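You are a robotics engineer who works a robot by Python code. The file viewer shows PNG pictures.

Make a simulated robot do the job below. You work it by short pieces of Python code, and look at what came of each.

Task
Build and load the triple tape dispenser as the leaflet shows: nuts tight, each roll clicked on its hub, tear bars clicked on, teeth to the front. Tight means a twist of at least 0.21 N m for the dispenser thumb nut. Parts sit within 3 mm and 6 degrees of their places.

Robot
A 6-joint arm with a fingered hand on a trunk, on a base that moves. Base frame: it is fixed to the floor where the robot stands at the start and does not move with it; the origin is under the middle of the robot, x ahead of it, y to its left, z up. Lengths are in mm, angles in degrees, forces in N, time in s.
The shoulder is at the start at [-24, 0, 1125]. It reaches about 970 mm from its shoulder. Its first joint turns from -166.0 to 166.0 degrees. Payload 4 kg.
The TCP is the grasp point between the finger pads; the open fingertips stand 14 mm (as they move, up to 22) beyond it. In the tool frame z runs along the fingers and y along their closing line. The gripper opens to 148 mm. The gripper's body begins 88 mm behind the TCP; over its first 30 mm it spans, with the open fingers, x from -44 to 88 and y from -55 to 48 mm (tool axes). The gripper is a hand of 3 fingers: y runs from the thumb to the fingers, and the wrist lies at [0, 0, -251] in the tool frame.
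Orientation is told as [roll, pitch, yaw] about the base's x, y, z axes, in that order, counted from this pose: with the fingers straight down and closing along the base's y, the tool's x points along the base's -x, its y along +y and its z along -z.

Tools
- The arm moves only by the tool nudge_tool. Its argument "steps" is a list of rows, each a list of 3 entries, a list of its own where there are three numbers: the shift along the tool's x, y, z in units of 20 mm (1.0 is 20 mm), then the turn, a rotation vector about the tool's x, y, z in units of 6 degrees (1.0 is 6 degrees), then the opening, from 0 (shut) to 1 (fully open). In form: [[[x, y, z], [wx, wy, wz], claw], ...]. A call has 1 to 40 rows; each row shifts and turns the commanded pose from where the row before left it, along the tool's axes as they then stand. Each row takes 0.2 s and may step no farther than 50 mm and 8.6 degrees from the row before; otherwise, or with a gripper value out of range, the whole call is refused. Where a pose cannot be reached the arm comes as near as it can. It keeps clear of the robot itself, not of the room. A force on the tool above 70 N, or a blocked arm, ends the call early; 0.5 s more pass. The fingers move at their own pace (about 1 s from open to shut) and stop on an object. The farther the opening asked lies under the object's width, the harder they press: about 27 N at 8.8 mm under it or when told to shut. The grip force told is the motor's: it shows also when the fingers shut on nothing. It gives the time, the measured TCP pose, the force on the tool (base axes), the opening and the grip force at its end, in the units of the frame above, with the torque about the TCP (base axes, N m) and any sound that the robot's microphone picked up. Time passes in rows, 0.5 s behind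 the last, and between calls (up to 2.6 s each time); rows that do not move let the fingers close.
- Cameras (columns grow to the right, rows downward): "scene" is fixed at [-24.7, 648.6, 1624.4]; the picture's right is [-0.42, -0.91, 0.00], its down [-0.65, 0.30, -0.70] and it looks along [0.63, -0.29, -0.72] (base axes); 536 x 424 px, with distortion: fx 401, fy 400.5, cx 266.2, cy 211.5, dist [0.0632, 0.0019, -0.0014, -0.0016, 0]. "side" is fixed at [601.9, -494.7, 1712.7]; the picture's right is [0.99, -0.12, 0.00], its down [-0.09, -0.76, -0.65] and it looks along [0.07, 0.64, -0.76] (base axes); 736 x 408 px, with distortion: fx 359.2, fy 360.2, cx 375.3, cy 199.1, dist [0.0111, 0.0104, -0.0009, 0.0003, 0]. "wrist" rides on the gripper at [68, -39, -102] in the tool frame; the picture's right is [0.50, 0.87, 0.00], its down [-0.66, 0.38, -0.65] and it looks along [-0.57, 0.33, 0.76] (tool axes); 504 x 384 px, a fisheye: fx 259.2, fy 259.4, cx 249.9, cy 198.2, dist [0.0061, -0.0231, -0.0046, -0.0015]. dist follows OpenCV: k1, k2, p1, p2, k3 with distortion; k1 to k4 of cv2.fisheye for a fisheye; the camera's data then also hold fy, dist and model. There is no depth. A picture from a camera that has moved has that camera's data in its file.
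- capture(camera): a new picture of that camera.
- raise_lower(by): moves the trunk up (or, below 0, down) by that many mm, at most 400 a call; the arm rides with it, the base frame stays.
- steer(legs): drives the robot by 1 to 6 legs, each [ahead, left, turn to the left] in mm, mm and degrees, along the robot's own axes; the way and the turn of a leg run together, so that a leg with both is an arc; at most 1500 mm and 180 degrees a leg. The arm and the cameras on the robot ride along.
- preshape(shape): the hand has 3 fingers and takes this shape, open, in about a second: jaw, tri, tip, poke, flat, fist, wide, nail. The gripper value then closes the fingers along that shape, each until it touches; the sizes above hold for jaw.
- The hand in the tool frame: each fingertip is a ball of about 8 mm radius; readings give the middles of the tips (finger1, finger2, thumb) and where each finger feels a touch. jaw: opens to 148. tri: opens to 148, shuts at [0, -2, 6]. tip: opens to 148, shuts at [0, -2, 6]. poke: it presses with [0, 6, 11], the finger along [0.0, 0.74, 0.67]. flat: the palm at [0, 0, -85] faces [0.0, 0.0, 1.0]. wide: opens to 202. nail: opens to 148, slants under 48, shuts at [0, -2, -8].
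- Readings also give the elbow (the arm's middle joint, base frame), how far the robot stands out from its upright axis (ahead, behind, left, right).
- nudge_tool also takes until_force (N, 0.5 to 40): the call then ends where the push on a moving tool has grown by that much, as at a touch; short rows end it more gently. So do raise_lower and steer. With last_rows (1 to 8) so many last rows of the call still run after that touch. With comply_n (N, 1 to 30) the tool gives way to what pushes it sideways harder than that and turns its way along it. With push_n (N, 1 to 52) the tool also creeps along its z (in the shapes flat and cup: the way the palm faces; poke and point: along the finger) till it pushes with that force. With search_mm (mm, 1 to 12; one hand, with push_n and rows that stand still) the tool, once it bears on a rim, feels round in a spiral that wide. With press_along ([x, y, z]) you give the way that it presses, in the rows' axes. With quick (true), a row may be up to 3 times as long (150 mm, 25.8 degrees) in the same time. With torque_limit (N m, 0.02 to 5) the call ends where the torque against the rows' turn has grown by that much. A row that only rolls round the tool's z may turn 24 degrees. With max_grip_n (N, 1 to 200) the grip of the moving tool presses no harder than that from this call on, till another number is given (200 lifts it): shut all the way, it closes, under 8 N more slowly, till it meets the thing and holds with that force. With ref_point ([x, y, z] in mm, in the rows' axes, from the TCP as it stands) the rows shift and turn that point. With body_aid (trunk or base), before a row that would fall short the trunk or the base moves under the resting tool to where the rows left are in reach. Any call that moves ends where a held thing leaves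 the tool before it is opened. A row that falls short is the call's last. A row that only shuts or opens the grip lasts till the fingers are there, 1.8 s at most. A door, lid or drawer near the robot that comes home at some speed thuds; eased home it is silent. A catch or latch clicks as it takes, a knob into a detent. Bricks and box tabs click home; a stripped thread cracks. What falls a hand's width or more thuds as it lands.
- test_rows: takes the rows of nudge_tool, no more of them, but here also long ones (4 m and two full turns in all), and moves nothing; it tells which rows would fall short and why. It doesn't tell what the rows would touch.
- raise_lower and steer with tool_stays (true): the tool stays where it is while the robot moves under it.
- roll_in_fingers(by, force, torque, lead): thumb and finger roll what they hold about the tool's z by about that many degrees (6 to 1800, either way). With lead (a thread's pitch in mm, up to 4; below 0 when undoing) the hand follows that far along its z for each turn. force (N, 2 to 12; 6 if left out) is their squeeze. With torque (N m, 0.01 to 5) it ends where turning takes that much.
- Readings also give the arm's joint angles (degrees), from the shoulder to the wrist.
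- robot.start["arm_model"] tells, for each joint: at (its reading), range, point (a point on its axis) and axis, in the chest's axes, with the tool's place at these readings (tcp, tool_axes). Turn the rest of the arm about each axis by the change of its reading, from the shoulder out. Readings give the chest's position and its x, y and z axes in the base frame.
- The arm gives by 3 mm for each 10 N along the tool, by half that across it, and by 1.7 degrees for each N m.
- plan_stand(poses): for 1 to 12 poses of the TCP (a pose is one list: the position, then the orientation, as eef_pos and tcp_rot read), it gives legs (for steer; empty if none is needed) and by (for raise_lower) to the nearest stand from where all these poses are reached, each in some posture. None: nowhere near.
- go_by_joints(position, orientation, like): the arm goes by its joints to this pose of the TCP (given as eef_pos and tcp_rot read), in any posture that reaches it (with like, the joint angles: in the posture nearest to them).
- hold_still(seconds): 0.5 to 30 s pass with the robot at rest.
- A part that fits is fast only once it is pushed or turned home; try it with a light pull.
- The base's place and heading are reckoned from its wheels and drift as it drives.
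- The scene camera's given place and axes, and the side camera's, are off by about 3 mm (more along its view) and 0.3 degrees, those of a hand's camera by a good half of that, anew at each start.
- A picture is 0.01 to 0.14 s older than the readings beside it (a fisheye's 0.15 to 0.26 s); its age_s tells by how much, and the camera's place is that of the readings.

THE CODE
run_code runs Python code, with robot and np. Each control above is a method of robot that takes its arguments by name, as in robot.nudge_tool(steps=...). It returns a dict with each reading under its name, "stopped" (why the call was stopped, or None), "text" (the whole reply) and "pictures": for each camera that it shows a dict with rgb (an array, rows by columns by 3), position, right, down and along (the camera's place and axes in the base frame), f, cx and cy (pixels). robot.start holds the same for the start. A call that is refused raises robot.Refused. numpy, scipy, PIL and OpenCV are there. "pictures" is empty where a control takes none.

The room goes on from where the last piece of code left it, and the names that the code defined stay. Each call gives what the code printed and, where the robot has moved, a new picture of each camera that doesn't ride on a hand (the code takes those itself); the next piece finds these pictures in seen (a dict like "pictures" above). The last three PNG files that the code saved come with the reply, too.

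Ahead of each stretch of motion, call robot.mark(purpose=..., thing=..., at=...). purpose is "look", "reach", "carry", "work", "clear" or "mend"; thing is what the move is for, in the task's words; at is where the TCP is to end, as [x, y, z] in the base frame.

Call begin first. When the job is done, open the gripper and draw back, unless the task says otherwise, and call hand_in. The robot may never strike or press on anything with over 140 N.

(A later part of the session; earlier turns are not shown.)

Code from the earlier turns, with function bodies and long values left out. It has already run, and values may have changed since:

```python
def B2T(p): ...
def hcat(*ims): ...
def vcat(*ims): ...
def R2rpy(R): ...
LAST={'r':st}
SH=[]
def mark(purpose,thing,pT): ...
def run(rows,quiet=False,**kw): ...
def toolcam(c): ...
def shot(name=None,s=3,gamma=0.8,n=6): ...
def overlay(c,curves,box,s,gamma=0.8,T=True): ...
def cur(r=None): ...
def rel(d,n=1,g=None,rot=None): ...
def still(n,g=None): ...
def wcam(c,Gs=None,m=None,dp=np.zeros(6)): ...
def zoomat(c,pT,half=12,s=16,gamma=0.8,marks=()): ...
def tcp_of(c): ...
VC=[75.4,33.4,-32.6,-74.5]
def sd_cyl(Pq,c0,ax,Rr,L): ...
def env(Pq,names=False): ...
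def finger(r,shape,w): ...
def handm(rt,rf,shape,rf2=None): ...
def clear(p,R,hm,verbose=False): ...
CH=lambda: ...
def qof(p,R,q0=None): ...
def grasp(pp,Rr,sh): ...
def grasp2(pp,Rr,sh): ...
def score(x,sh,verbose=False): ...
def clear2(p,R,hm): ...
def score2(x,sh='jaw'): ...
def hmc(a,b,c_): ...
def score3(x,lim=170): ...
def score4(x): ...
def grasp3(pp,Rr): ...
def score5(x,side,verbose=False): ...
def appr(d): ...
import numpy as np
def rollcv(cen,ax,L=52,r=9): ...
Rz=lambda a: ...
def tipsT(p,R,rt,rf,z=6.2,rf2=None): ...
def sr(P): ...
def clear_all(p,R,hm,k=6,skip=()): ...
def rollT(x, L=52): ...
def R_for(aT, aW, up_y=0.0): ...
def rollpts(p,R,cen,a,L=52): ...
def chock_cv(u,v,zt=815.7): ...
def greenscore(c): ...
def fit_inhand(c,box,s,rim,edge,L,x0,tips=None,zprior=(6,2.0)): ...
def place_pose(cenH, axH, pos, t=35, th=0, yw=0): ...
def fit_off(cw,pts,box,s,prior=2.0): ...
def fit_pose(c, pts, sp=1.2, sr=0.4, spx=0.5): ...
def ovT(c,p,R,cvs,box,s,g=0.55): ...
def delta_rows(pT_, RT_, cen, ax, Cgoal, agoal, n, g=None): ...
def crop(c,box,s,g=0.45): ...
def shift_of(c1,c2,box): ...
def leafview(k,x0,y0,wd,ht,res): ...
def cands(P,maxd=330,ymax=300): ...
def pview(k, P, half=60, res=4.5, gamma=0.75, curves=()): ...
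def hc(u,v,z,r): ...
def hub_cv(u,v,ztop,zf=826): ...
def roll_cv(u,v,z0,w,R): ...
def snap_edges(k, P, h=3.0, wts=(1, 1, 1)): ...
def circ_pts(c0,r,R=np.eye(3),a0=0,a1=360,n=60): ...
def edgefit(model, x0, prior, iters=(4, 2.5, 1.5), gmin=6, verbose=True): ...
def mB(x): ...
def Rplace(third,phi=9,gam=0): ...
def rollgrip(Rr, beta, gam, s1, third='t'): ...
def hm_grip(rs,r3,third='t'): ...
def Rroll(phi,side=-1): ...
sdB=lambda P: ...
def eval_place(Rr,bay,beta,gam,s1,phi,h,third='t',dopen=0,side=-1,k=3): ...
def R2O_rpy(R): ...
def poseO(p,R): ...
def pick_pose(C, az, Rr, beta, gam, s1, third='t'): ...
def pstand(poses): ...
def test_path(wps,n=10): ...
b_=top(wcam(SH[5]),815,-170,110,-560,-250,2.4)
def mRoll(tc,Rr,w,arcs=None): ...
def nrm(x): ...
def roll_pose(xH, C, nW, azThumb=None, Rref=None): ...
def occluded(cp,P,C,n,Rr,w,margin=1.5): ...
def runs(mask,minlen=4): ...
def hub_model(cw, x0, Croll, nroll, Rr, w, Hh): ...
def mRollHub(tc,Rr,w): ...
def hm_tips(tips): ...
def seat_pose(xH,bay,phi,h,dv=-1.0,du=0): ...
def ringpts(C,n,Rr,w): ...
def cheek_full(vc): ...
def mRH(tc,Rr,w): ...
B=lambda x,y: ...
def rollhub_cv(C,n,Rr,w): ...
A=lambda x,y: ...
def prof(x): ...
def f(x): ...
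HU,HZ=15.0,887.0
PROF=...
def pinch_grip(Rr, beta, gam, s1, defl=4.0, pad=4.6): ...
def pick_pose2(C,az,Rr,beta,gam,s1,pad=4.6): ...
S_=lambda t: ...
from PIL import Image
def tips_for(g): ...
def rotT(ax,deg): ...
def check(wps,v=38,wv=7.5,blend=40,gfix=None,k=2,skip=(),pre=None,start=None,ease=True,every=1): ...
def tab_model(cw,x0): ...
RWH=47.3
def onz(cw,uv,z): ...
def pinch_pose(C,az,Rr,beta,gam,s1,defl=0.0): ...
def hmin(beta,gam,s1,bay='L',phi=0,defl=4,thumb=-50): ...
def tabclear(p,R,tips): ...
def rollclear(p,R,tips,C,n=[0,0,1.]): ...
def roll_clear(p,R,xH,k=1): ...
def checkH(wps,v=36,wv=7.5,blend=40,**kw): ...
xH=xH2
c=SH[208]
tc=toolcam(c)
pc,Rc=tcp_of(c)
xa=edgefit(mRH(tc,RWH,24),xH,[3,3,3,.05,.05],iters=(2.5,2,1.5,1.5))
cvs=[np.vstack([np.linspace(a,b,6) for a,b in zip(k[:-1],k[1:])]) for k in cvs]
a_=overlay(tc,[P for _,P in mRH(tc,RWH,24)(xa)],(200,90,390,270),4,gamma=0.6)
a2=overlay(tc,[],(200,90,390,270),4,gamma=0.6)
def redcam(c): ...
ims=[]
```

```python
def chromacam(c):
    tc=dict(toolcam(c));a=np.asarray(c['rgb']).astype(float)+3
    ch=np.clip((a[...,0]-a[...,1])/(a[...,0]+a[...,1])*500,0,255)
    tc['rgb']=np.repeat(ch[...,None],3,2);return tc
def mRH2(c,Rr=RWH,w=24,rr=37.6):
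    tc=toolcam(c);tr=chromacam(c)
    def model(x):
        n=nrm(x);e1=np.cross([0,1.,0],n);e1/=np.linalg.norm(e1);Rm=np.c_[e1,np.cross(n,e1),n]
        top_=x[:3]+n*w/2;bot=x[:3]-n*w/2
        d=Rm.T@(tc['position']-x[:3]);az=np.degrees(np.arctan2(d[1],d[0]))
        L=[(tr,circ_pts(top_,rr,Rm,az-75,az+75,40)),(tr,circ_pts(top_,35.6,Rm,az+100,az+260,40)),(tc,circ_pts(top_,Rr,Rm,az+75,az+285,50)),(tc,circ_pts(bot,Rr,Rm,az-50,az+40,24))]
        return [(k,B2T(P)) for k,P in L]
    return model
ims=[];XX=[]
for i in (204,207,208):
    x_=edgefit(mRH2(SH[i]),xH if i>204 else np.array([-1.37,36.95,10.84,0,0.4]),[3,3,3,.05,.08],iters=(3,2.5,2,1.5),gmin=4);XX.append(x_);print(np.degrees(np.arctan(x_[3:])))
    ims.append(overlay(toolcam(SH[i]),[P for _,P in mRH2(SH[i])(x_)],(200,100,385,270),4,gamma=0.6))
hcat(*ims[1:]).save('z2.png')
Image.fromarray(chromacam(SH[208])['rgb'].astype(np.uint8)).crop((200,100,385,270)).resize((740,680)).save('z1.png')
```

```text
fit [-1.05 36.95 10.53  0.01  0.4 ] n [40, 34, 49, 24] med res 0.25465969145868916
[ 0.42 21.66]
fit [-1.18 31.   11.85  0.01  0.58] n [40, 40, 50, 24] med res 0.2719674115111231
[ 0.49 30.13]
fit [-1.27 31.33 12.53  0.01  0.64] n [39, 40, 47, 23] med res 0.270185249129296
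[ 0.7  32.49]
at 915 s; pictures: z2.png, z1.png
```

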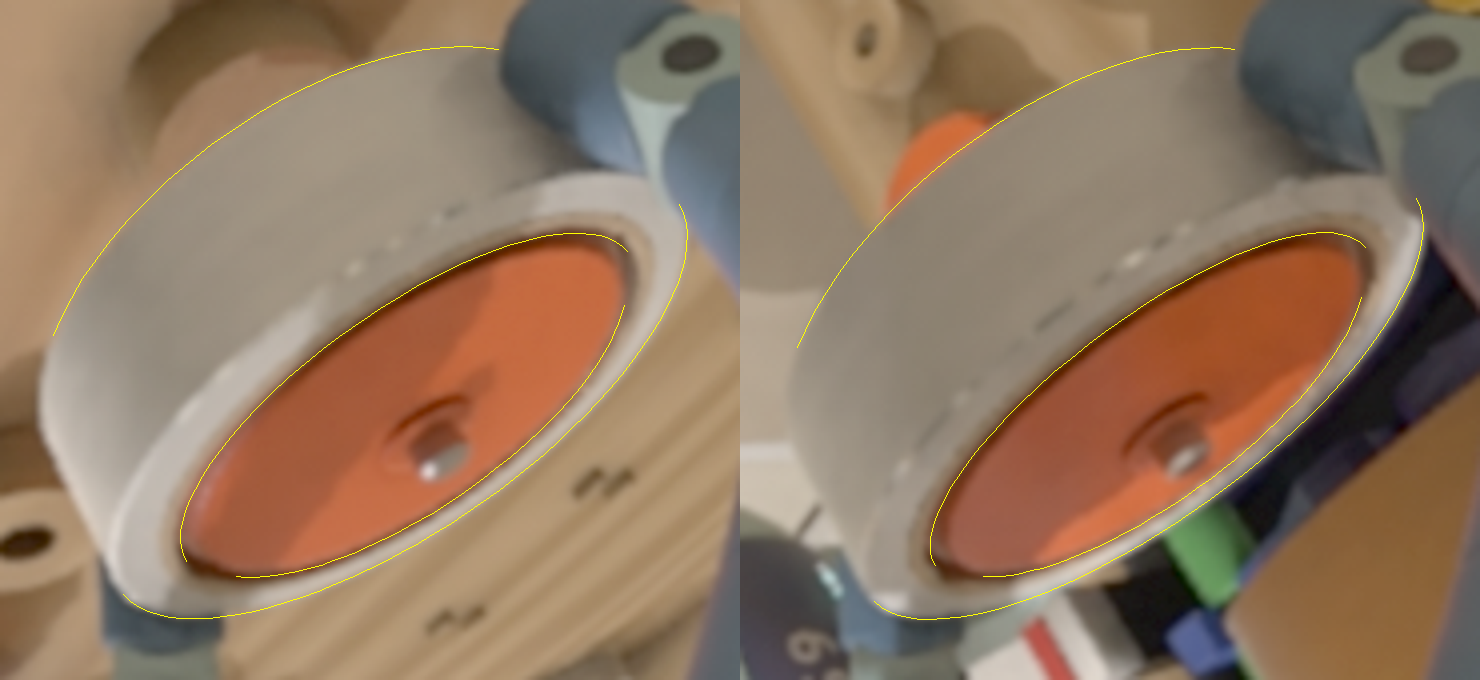

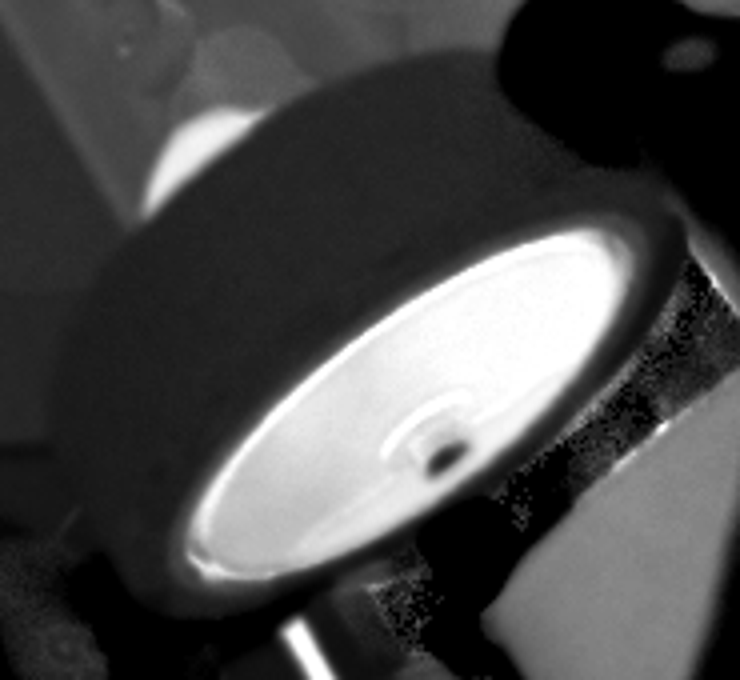

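```python
xH=np.array([-1.4,31.4,12.75,0.008,0.635])
c=SH[208];cw=wcam(c)
pts=[[95,115,852.5],[35.3,-68.5,903],[35.3,-80.5,903],[-71.8,39.4,874.1],[-71.8,27.4,874.1],[-71.8,-26.6,874.1],[-71.8,-38.6,874.1],[70,-26.6,835],[70,-38.6,835],[70,-68.5,835],[70,-80.5,835],[23.6,-68.5,903]]
ims=[zoomat(cw,np.array(P,float),half=10,s=16,gamma=0.5) for P in pts]
vcat(hcat(*ims[:4]),hcat(*ims[4:8]),hcat(*ims[8:])).save('z2.png')
```

```text
at 915 s; pictures: z2.png
```

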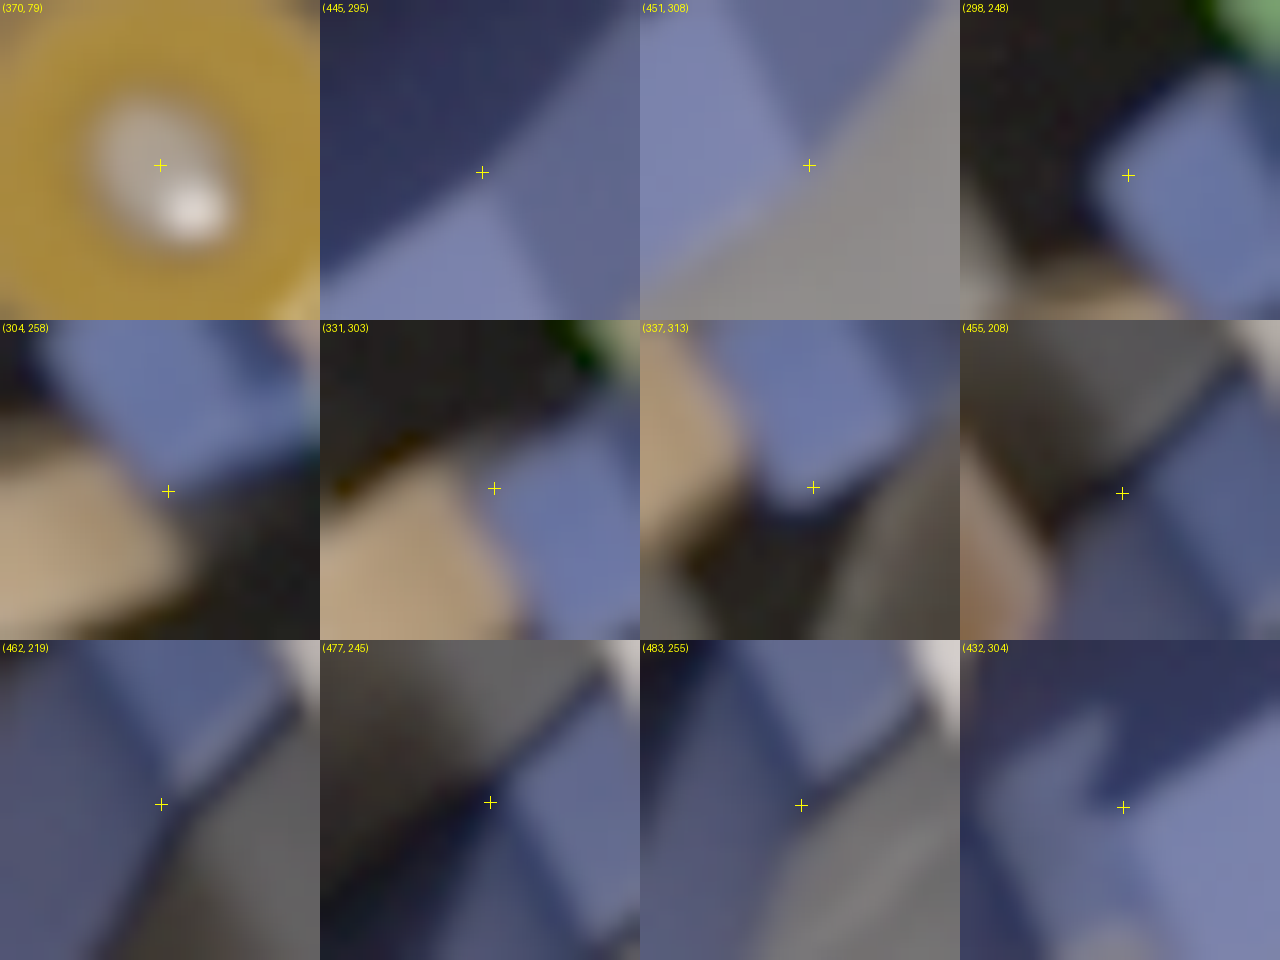

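```python
pc,Rc=tcp_of(SH[208])
rw1,pn,Rn=delta_rows(pc,Rc,xH[:3],nrm(xH),[HU,53.2,HZ+69],[0,-1.,0],3)
print(pn,R2rpy(Rn))
r=run(rw1+rel([0,0,-41],8)+still(2),until_force=2.5)
c=shot();tc=toolcam(c);pc,Rc=tcp_of(c)
x_=edgefit(mRH2(c),xH,[3,3,3,.05,.08],iters=(3,2.5,2,1.5),gmin=4);print(np.degrees(np.arctan(x_[3:])))
print(pc+Rc@x_[:3],Rc@nrm(x_))
ovT(c,pc,Rc,cvs+[circ_pts([95,115,852.5],10)],(150,20,504,370),3.4,g=0.5).save('z2.png')
```

```text
[ 16.39  59.26 989.34] [-57.59   0.09 179.61]
t 919.3 T pos [ 15.9  59.  949. ] rpy [-58.1   0.2 179.6] F(T) [-1.  -0.3 -2.1] M(T) [-0.01 -0.    0.01] w 80.0 grip 12.4 stop: None
   tips [[48.8, 21.8, 5.8], [-47.8, 21.7, 5.9], [0.2, -41.8, 4.6]] q [35.3, 39.2, 0.0, 104.6, 46.5, 81.0, 21.2] {'mean force': [0.37, 0.09, -0.91], 'touch': [[44.0, 21.2, 5.9], [-46.6, 24.6, 11.8], None], "joints allow a turn about the tool's z of": [150.0, -190.0], 'stops so far': 1}
shot 209 6 cam [ 696.3  240.6 1035.9]
fit [-1.25 31.35 12.7   0.01  0.64] n [38, 32, 28, 24] med res 0.2986902693937018
[ 0.62 32.79]
[ 14.41  53.08 915.59] [ 0.   -1.   -0.01]
at 922 s; pictures: scene, side, z2.png
```

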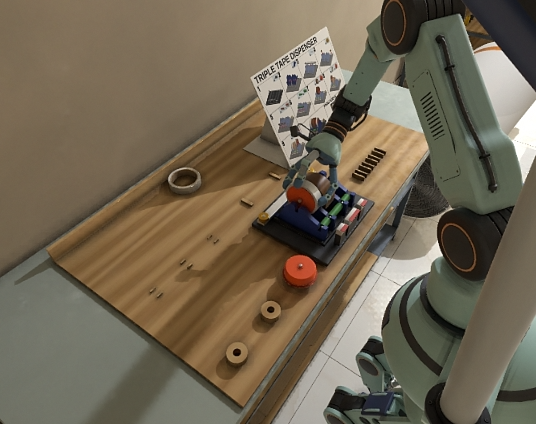

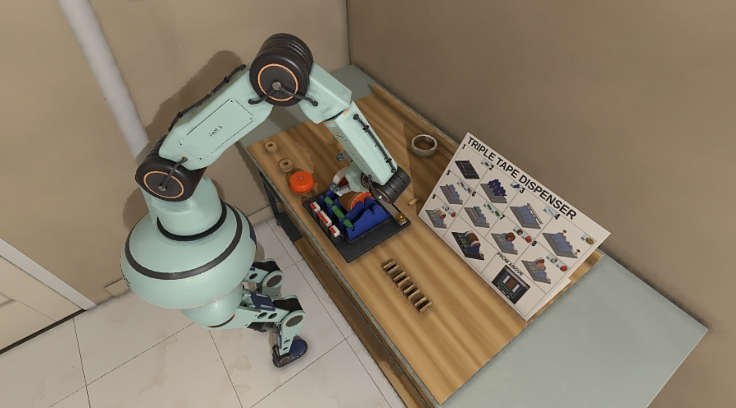

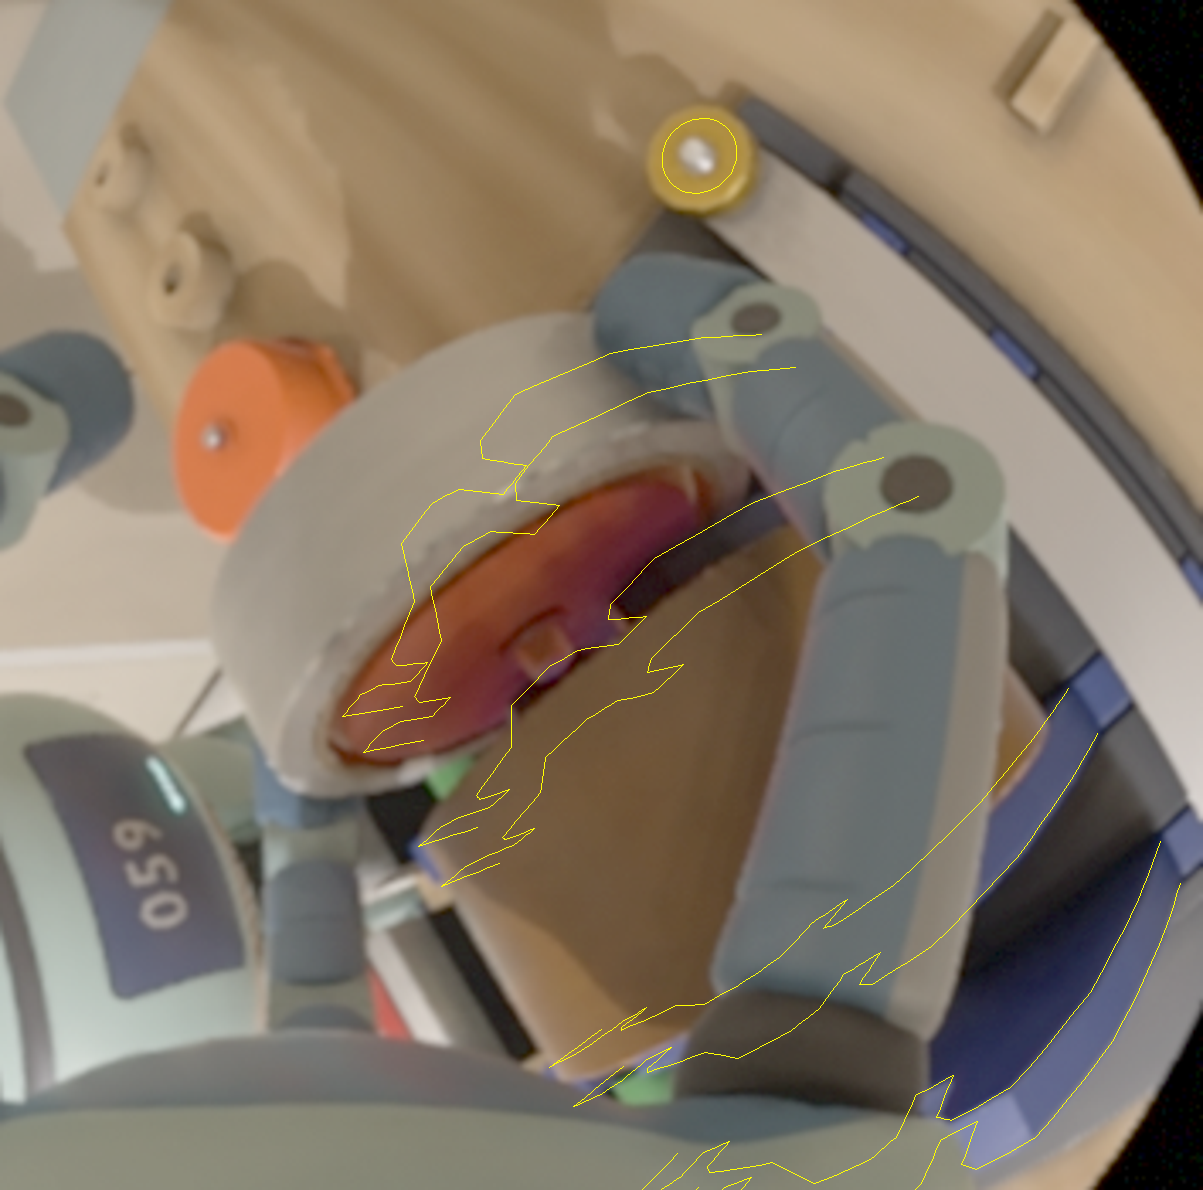

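```python
c=SH[209];cw=wcam(c);xH=x_+[-0.15,0.05,0.2,0,0]
pts=[[95,115,852.5],[35.3,-68.5,903],[35.3,-80.5,903],[-71.8,39.4,874.1],[70,-26.6,835],[70,-38.6,835],[70,-68.5,835],[23.6,-68.5,903]]
ims=[zoomat(cw,np.array(P,float),half=10,s=16,gamma=0.5) for P in pts]
vcat(hcat(*ims[:4]),hcat(*ims[4:8])).save('z2.png')
hmH=hm_tips(LAST['r']['fingertips'])
for dz in (0,10,15,18,20,22,24,26): print(dz,(pc+Rc@xH[:3])[2]-dz-HZ,clear_all(pc+[0.5,0,-dz],Rc,hmH,4))
```

```text
0 28.44415724388182 [(11.2, 'b4', 'brown'), (12.9, 'a4', 'brown'), (25.1, 'palm', 'brown'), (30.4, 'b0', 'cheek33')]
10 18.44415724388182 [(5.8, 'b4', 'brown'), (7.3, 'a4', 'brown'), (16.7, 'palm', 'brown'), (23.9, 'b0', 'cheek33')]
15 13.444157243881818 [(3.0, 'b5', 'brown'), (5.1, 'a4', 'brown'), (12.8, 'palm', 'brown'), (20.7, 'b1', 'cheek33')]
18 10.444157243881818 [(1.5, 'b5', 'brown'), (3.6, 'a5', 'brown'), (10.7, 'palm', 'brown'), (18.8, 'b1', 'cheek33')]
20 8.444157243881818 [(0.6, 'b5', 'brown'), (2.6, 'a5', 'brown'), (9.4, 'palm', 'brown'), (17.4, 'b1', 'cheek33')]
22 6.444157243881818 [(-0.3, 'b5', 'brown'), (1.7, 'a5', 'brown'), (8.1, 'palm', 'brown'), (16.1, 'b1', 'cheek33')]
24 4.444157243881818 [(-1.2, 'b5', 'brown'), (0.9, 'a5', 'brown'), (7.0, 'palm', 'brown'), (14.8, 'b1', 'cheek33')]
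26 2.4441572438818184 [(-2.0, 'b5', 'brown'), (0.1, 'a5', 'brown'), (5.9, 'palm', 'brown'), (13.5, 'b1', 'cheek33')]
at 922 s; pictures: z2.png
```

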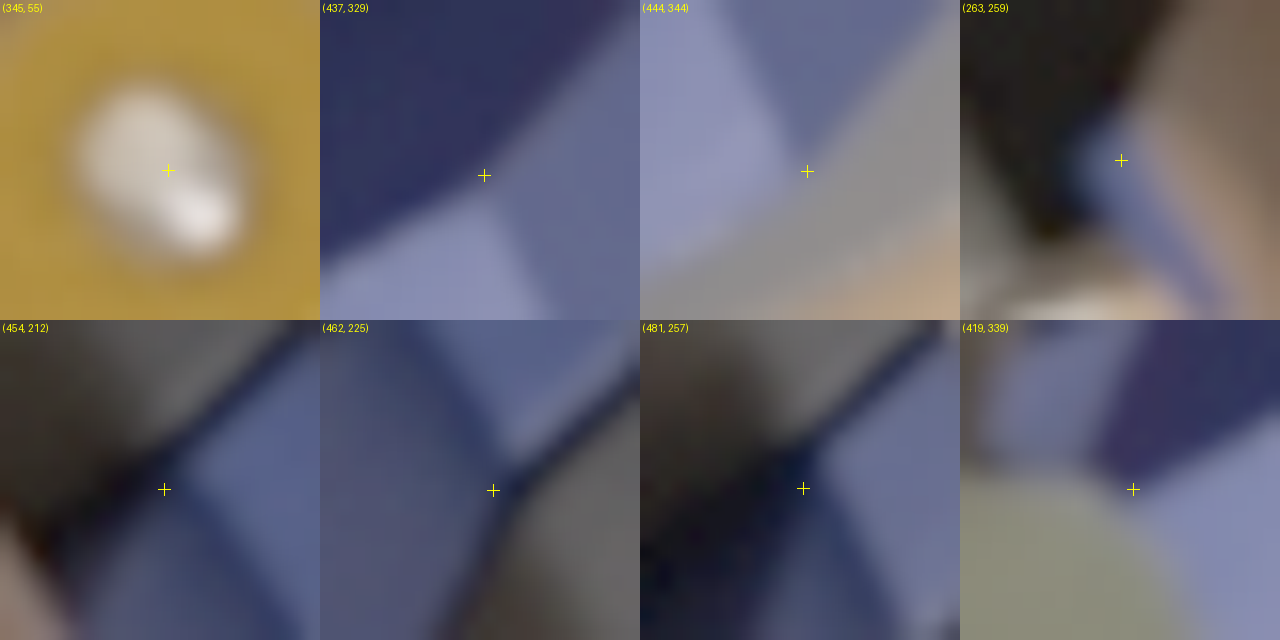

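```python
r=run(rel([0.3,0,-6],2)+rel([0,0,-16],8)+still(2),until_force=2.0)
c=shot();tc=toolcam(c);pc,Rc=tcp_of(c)
def mRH3(c,Rr=RWH,w=24):
    m=mRH2(c,Rr,w)
    return lambda x:[m(x)[i] for i in (0,3)]
x_=edgefit(mRH3(c),xH,[1,1,1,.02,.06],iters=(3,2.5,2,1.5),gmin=4);print(np.degrees(np.arctan(x_[3:])))
print(pc+Rc@x_[:3],Rc@nrm(x_))
overlay(tc,[P for _,P in mRH3(c)(x_)],(150,20,504,370),3.2,gamma=0.5).save('z2.png')
```

```text
t 925.6 T pos [ 17.2  58.9 937.5] rpy [-58.1   0.1 179.6] F(T) [-0.2  0.1  0.6] M(T) [-0.   -0.01 -0.01] w 79.9 grip 12.2 stop: stopped in row 7: the force on the tool changed by as much as was asked; the commanded pose now lies on the row's line, as far along as the tool got
   tips [[48.8, 21.8, 5.8], [-47.7, 20.0, 5.9], [0.2, -41.8, 4.6]] q [35.1, 40.7, 0.0, 104.2, 46.7, 80.1, 20.5] {'touch': [[43.8, 21.6, 6.6], [-46.9, 22.6, 11.1], None], "joints allow a turn about the tool's z of": [150.0, -190.0], 'stops so far': 1, 'stopped in row 7': "the force on the tool changed by as much as was asked; the commanded pose now lies on the row's line, as far along as the tool got"}
shot 210 6 cam [ 697.5  240.6 1022.7]
fit [-1.52 30.55 14.04 -0.01  0.62] n [34, 23] med res 0.25636788255827964
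[-0.72 31.94]
[ 15.37  54.4  903.65] [-0.01 -1.   -0.  ]
at 928 s; pictures: scene, side, z2.png
```

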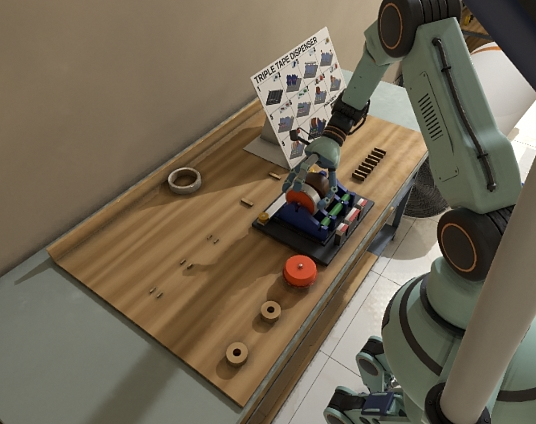

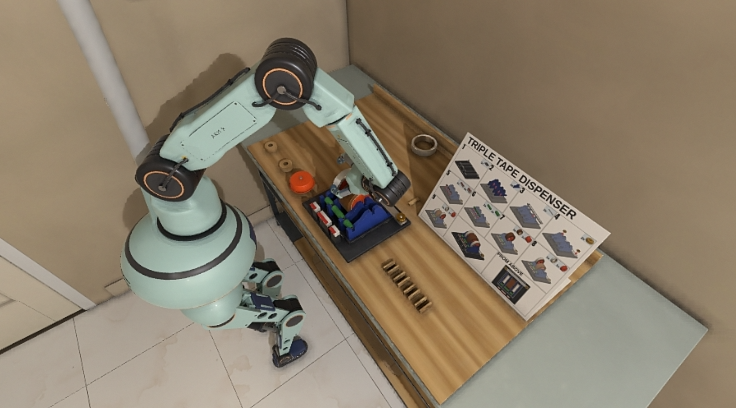

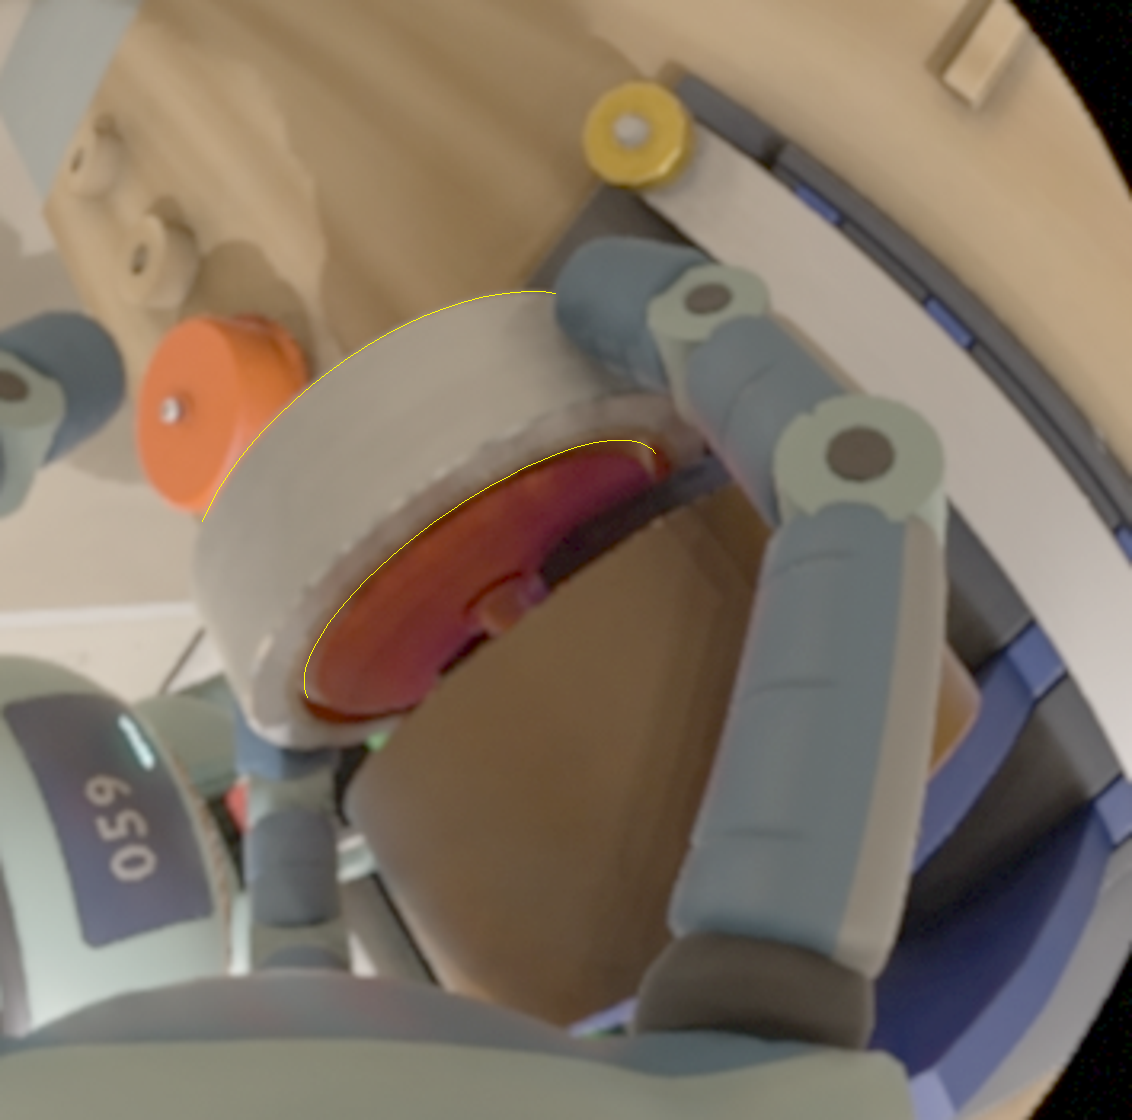

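```python
for i in (208,209,210):
    x_=edgefit(mRH3(SH[i]),xH,[1,1,1,.02,.06],iters=(3,2.5,2,1.5),gmin=4);print(np.degrees(np.arctan(x_[3:])))
for box in [(215,160,250,200),(255,105,310,135),(235,215,270,255),(300,150,350,180),(340,135,375,170)]:
    try: print(box,shift_of(SH[209],SH[210],box))
    except Exception as e: print(box,'x')
c=SH[210];pc,Rc=tcp_of(c)
def dense(k,n=6): return np.vstack([np.linspace(a,b,n) for a,b in zip(k[:-1],k[1:])])
ch=[dense(cheek_full(33.4)[1])]
C_=pc+Rc@xH[:3];n_=Rc@nrm(xH);print(C_,n_)
e1=np.array([1.,0,0]);Rm=np.c_[e1,np.cross(n_,e1),n_]
col=[circ_pts(C_+n_*12,7,Rm),circ_pts(C_+n_*13,7,Rm),circ_pts(C_+n_*13,3.7,Rm)]
box=(275,160,345,220)
vcat(hcat(ovT(c,pc,Rc,ch+col,box,10,g=0.4),ovT(c,pc,Rc,[],box,10,g=0.4)),hcat(ovT(SH[209],*tcp_of(SH[209]),ch,box,10,g=0.4),ovT(SH[209],pc,Rc,[],box,10,g=0.4))).save('z2.png')
```

```text
fit [-1.14 31.4  13.56 -0.    0.65] n [37, 23] med res 0.1712156977908717
[-0.12 33.09]
fit [-1.86 30.78 13.68  0.    0.68] n [37, 24] med res 0.22576970264221732
[ 0.21 34.14]
fit [-1.52 30.55 14.04 -0.01  0.62] n [34, 23] med res 0.25636788255827964
[-0.72 31.94]
(215, 160, 250, 200) x
(255, 105, 310, 135) (array([-4.39, -0.14], dtype=float32), 0.944)
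(235, 215, 270, 255) (array([-2.3 ,  0.14], dtype=float32), 0.902)
(300, 150, 350, 180) (array([-3.05, -0.84], dtype=float32), 0.979)
(340, 135, 375, 170) (array([-1.  , -0.68], dtype=float32), 0.948)
[ 15.49  52.99 903.53] [ 0.01 -1.   -0.01]
at 928 s; pictures: z2.png
```

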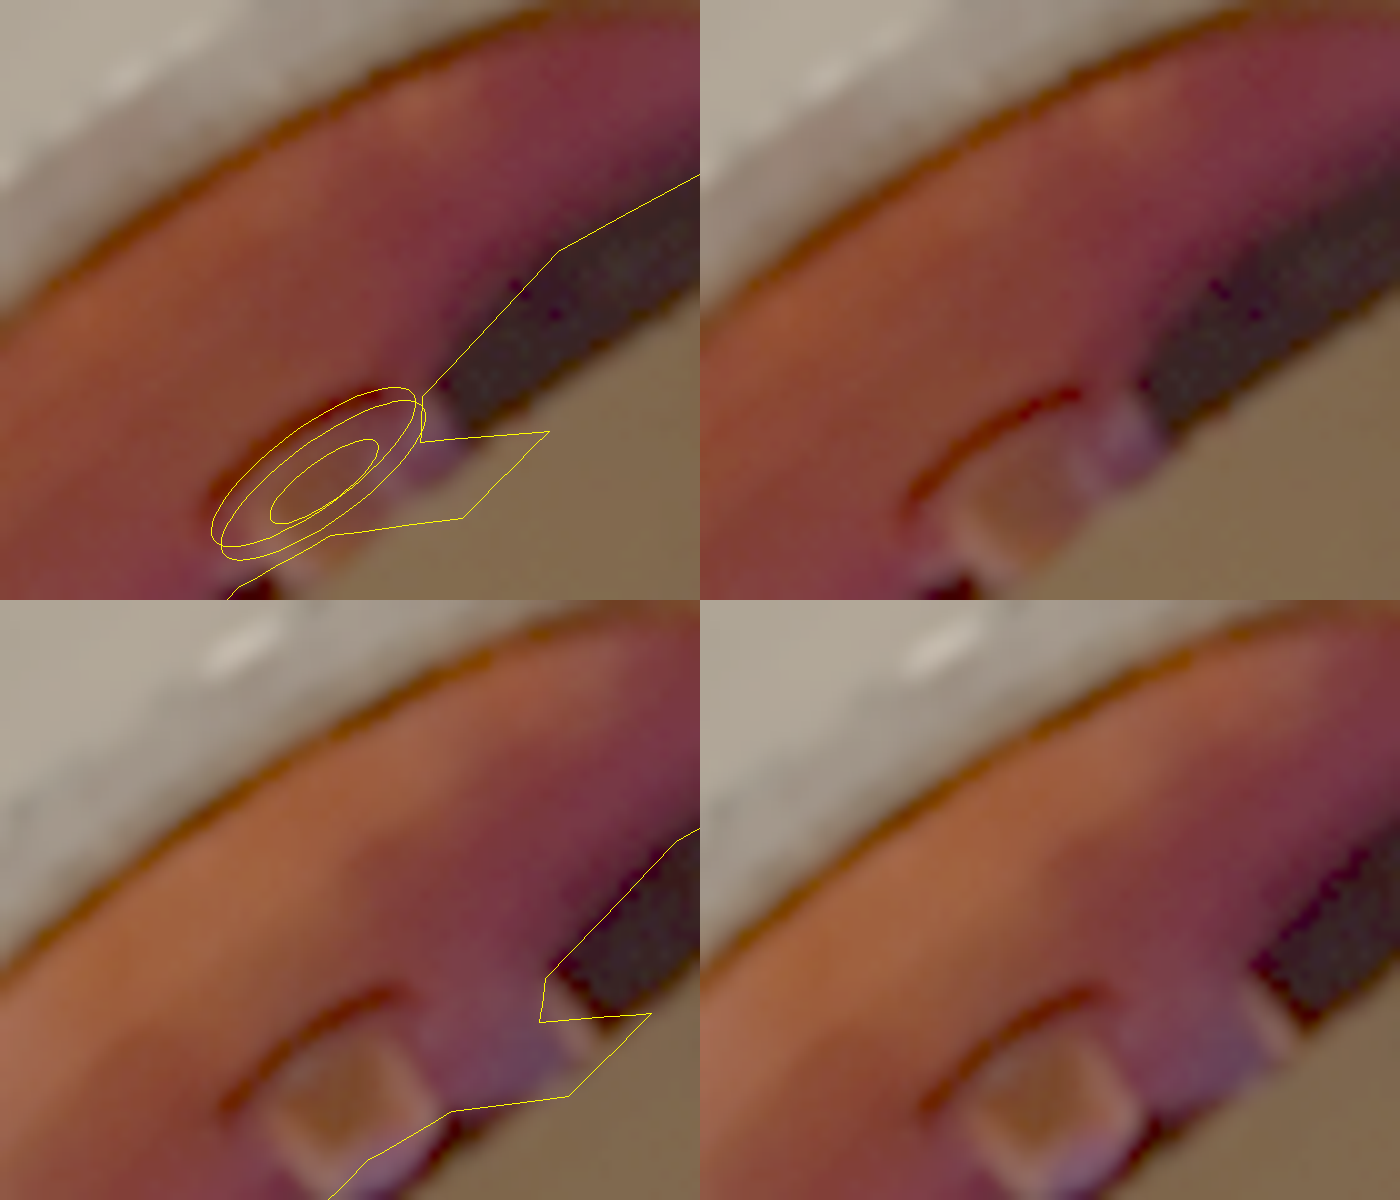

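```python
r=run(rel([-0.2,0.9,1.2],1)+rel([0,0,-11.5],7)+still(2),until_force=3.0)
c=shot();tc=toolcam(c);pc,Rc=tcp_of(c)
x_=edgefit(mRH3(c),xH,[1,1,1,.02,.06],iters=(3,2.5,2,1.5),gmin=4);print(np.degrees(np.arctan(x_[3:])))
print(pc+Rc@xH[:3],Rc@nrm(xH))
overlay(tc,[P for _,P in mRH3(c)(x_)],(150,20,504,370),3.2,gamma=0.5).save('z2.png')
```

```text
t 932.0 T pos [ 16.7  60.5 926.6] rpy [-58.1   0.2 179.6] F(T) [ 0.  -0.6 -1.7] M(T) [ 0.01 -0.05  0.  ] w 79.9 grip 11.9 stop: None
   tips [[48.8, 21.8, 5.8], [-47.7, 20.0, 5.9], [0.2, -41.8, 4.6]] q [35.0, 41.9, 0.0, 104.1, 47.0, 79.3, 19.7] {'mean force': [-0.12, 0.02, -1.09], 'touch': [[44.0, 22.1, 6.5], [-47.0, 22.4, 12.4], None], "joints allow a turn about the tool's z of": [150.0, -190.0], 'stops so far': 1}
shot 211 6 cam [ 696.3  242.2 1014.3]
fit [-1.11 31.31 13.2   0.    0.64] n [36, 24] med res 0.2003179322103982
[ 0.23 32.57]
[ 15.08  54.64 893.2 ] [ 0.   -1.   -0.01]
at 934 s; pictures: scene, side, z2.png
```

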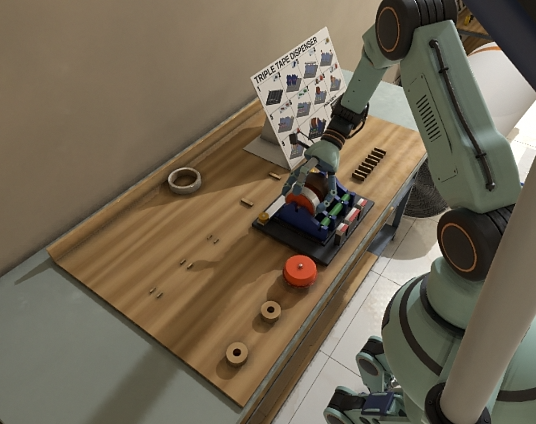

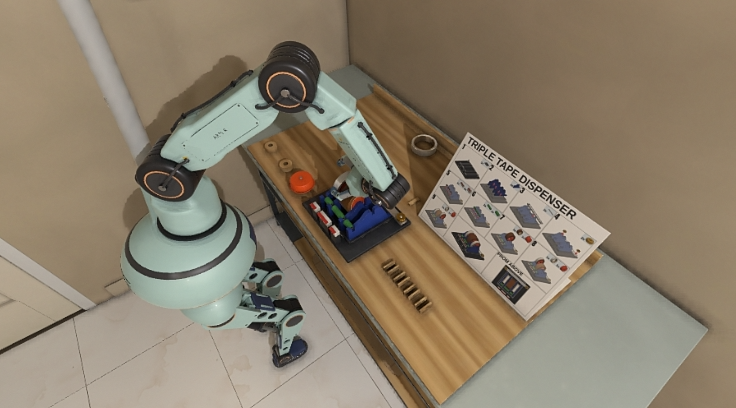

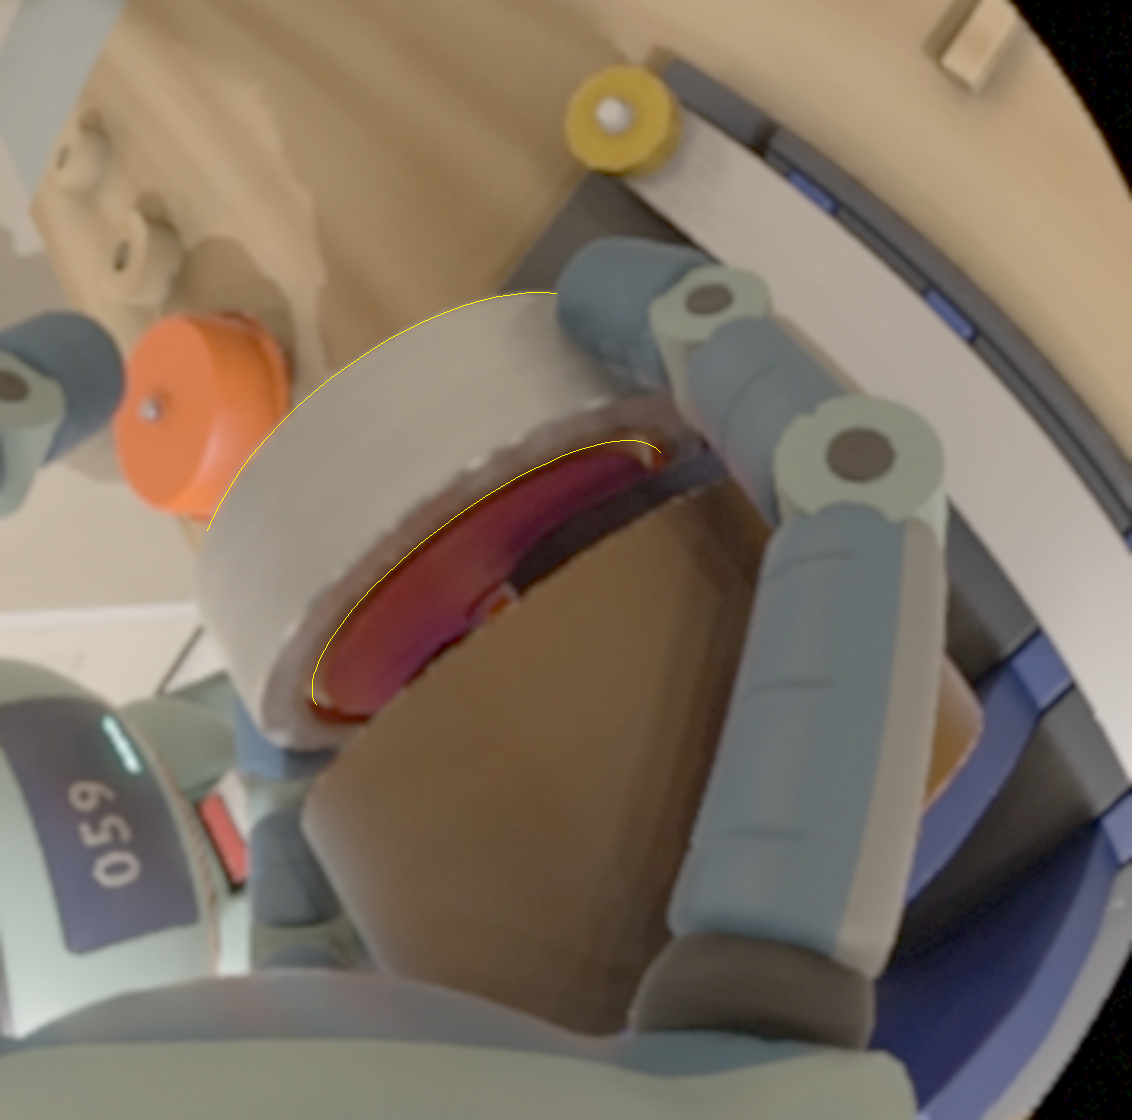

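```python
pc,Rc=tcp_of(SH[211])
for dz in (0,3,6):
    print('dz',dz,'grip',clear_all(pc-[0,0,dz],Rc,hmH,3))
    for r_ in (57,60,64,68,72,76):
        tp=[[r_*.866,r_/2,6],[-r_*.866,r_/2,6],[0,-r_,6]]
        print('   r',r_,clear_all(pc-[0,0,dz],Rc,hm_tips(tp),4))
```

```text
dz 0 grip [(-0.1, 'b5', 'brown'), (2.3, 'a5', 'brown'), (6.9, 'palm', 'brown')]
   r 57 [(-2.4, 'b5', 'brown'), (-0.1, 'a5', 'brown'), (6.9, 'palm', 'brown'), (12.4, 'b1', 'cheek33')]
   r 60 [(-1.6, 'b5', 'brown'), (0.7, 'a4', 'brown'), (6.9, 'palm', 'brown'), (12.6, 'b0', 'cheek33')]
   r 64 [(-0.5, 'b5', 'brown'), (1.4, 'a4', 'brown'), (6.9, 'palm', 'brown'), (11.8, 'b0', 'cheek33')]
   r 68 [(0.4, 'b4', 'brown'), (2.4, 'a4', 'brown'), (6.9, 'palm', 'brown'), (11.1, 'b0', 'cheek33')]
   r 72 [(1.4, 'b4', 'brown'), (3.5, 'a4', 'brown'), (6.9, 'palm', 'brown'), (10.5, 'b0', 'cheek33')]
   r 76 [(2.5, 'b4', 'brown'), (4.7, 'a4', 'brown'), (6.9, 'palm', 'brown'), (9.8, 'b0', 'cheek33')]
dz 3 grip [(-1.3, 'b5', 'brown'), (1.1, 'a5', 'brown'), (5.1, 'palm', 'brown')]
   r 57 [(-3.6, 'b5', 'brown'), (-1.2, 'a5', 'brown'), (5.1, 'palm', 'brown'), (10.5, 'b1', 'cheek33')]
   r 60 [(-2.8, 'b5', 'brown'), (-0.3, 'a5', 'brown'), (5.1, 'palm', 'brown'), (10.1, 'b1', 'cheek33')]
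   r 64 [(-1.6, 'b5', 'brown'), (0.6, 'a4', 'brown'), (5.1, 'palm', 'brown'), (9.4, 'b0', 'cheek33')]
   r 68 [(-0.5, 'b5', 'brown'), (1.6, 'a4', 'brown'), (5.1, 'palm', 'brown'), (8.7, 'b0', 'cheek33')]
   r 72 [(0.6, 'b5', 'brown'), (2.7, 'a4', 'brown'), (5.1, 'palm', 'brown'), (7.9, 'b0', 'cheek33')]
   r 76 [(1.6, 'b5', 'brown'), (4.0, 'a4', 'brown'), (5.1, 'palm', 'brown'), (7.3, 'b0', 'cheek33')]
dz 6 grip [(-2.3, 'b5', 'brown'), (0.0, 'a5', 'brown'), (3.6, 'palm', 'brown')]
   r 57 [(-4.6, 'b5', 'brown'), (-2.2, 'a5', 'brown'), (3.6, 'palm', 'brown'), (7.9, 'b1', 'cheek33')]
   r 60 [(-3.7, 'b5', 'brown'), (-1.3, 'a5', 'brown'), (3.6, 'palm', 'brown'), (7.5, 'b1', 'cheek33')]
   r 64 [(-2.6, 'b5', 'brown'), (-0.1, 'a5', 'brown'), (3.6, 'palm', 'brown'), (7.0, 'b1', 'cheek33')]
   r 68 [(-1.4, 'b5', 'brown'), (0.9, 'a4', 'brown'), (3.6, 'palm', 'brown'), (6.3, 'b0', 'cheek33')]
   r 72 [(-0.3, 'b5', 'brown'), (2.1, 'a4', 'brown'), (3.6, 'palm', 'brown'), (5.5, 'b0', 'cheek33')]
   r 76 [(0.8, 'b5', 'brown'), (3.4, 'a5', 'brown'), (3.6, 'palm', 'brown'), (4.8, 'b0', 'cheek33')]
at 934 s; pictures: none, as the robot has not moved
```

```python
mark('clear','white tape roll on its hub',cur()[0]+[0,0,3])
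r=run(rel([-0.5,0.3,2.5],1,g=128)+still(3,128))
print(r['text'])
c=shot();tc=toolcam(c);pc,Rc=tcp_of(c)
CL=np.array([HU,53.8,HZ]);n0=Rc.T@[0,-1.,0];x0=np.r_[Rc.T@(CL-pc),n0[0]/-n0[2],n0[1]/-n0[2]];print(x0)
x_=edgefit(mRH3(c),x0,[2,2,2,.01,.02],iters=(3,2.5,2,1.5),gmin=4);print(pc+Rc@x_[:3],Rc@nrm(x_))
overlay(tc,[P for _,P in mRH3(c)(x0)],(150,20,504,370),3.2,gamma=0.5).save('z2.png')
```

```text
t 936.0 T pos [ 17.4  59.8 929.1] rpy [-58.1   0.1 179.6] F(T) [-0.7  0.4 -0.3] M(T) [ 0.03 -0.01  0.  ] w 127.6 grip 0.0 stop: None
   tips [[62.5, 36.6, 6.0], [-63.1, 36.3, 6.2], [0.7, -71.5, 6.3]] q [35.0, 41.6, 0.0, 104.1, 47.0, 79.4, 19.9] {'mean force': [0.13, -0.14, -0.33], "joints allow a turn about the tool's z of": [150.0, -190.0], 'stops so far': 1}
time: 936.0
eef_pos: [606.8, 266.5, 928.2]
tcp_rot: [-58.1, 0.1, -150.3]
wrist_force: [-0.8, 0.0, -0.3]
mean force: [0.13, -0.14, -0.33]
torque: [0.03, 0.0, 0.0]
gripper_width: 127.6
finger_force: 0.0
shape: jaw
fingertips: [[62.5, 36.6, 6.0], [-63.1, 36.3, 6.2], [0.7, -71.5, 6.3]]
joint angles: [35.0, 41.6, 0.0, 104.1, 47.0, 79.4, 19.9]
elbow: [517.2, 125.6, 1350.2]
joints allow a turn about the tool's z of: [150.0, -190.0]
trunk travel left (down, up): [-275.0, 42.0]
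robot x, y, heading: [237.8, 157.4, 27.8]
stands out: [473.0, 278.0, 334.0, 348.0]
chest position: [189.4, 133.1, 1130.5]
chest axes: [[0.8768, 0.4624, -0.1322], [-0.4665, 0.8845, 0.0], [0.117, 0.0617, 0.9912]]
stops so far: 1
shot 212 6 cam [ 697.   241.3 1016. ]
[-2.15 38.69 17.29  0.01  0.62]
fit [-2.09 38.05 17.35  0.    0.64] n [34, 24] med res 0.14803576746822555
[ 15.06  54.19 887.51] [-0.   -1.   -0.01]
at 936 s; pictures: scene, side, z2.png
```

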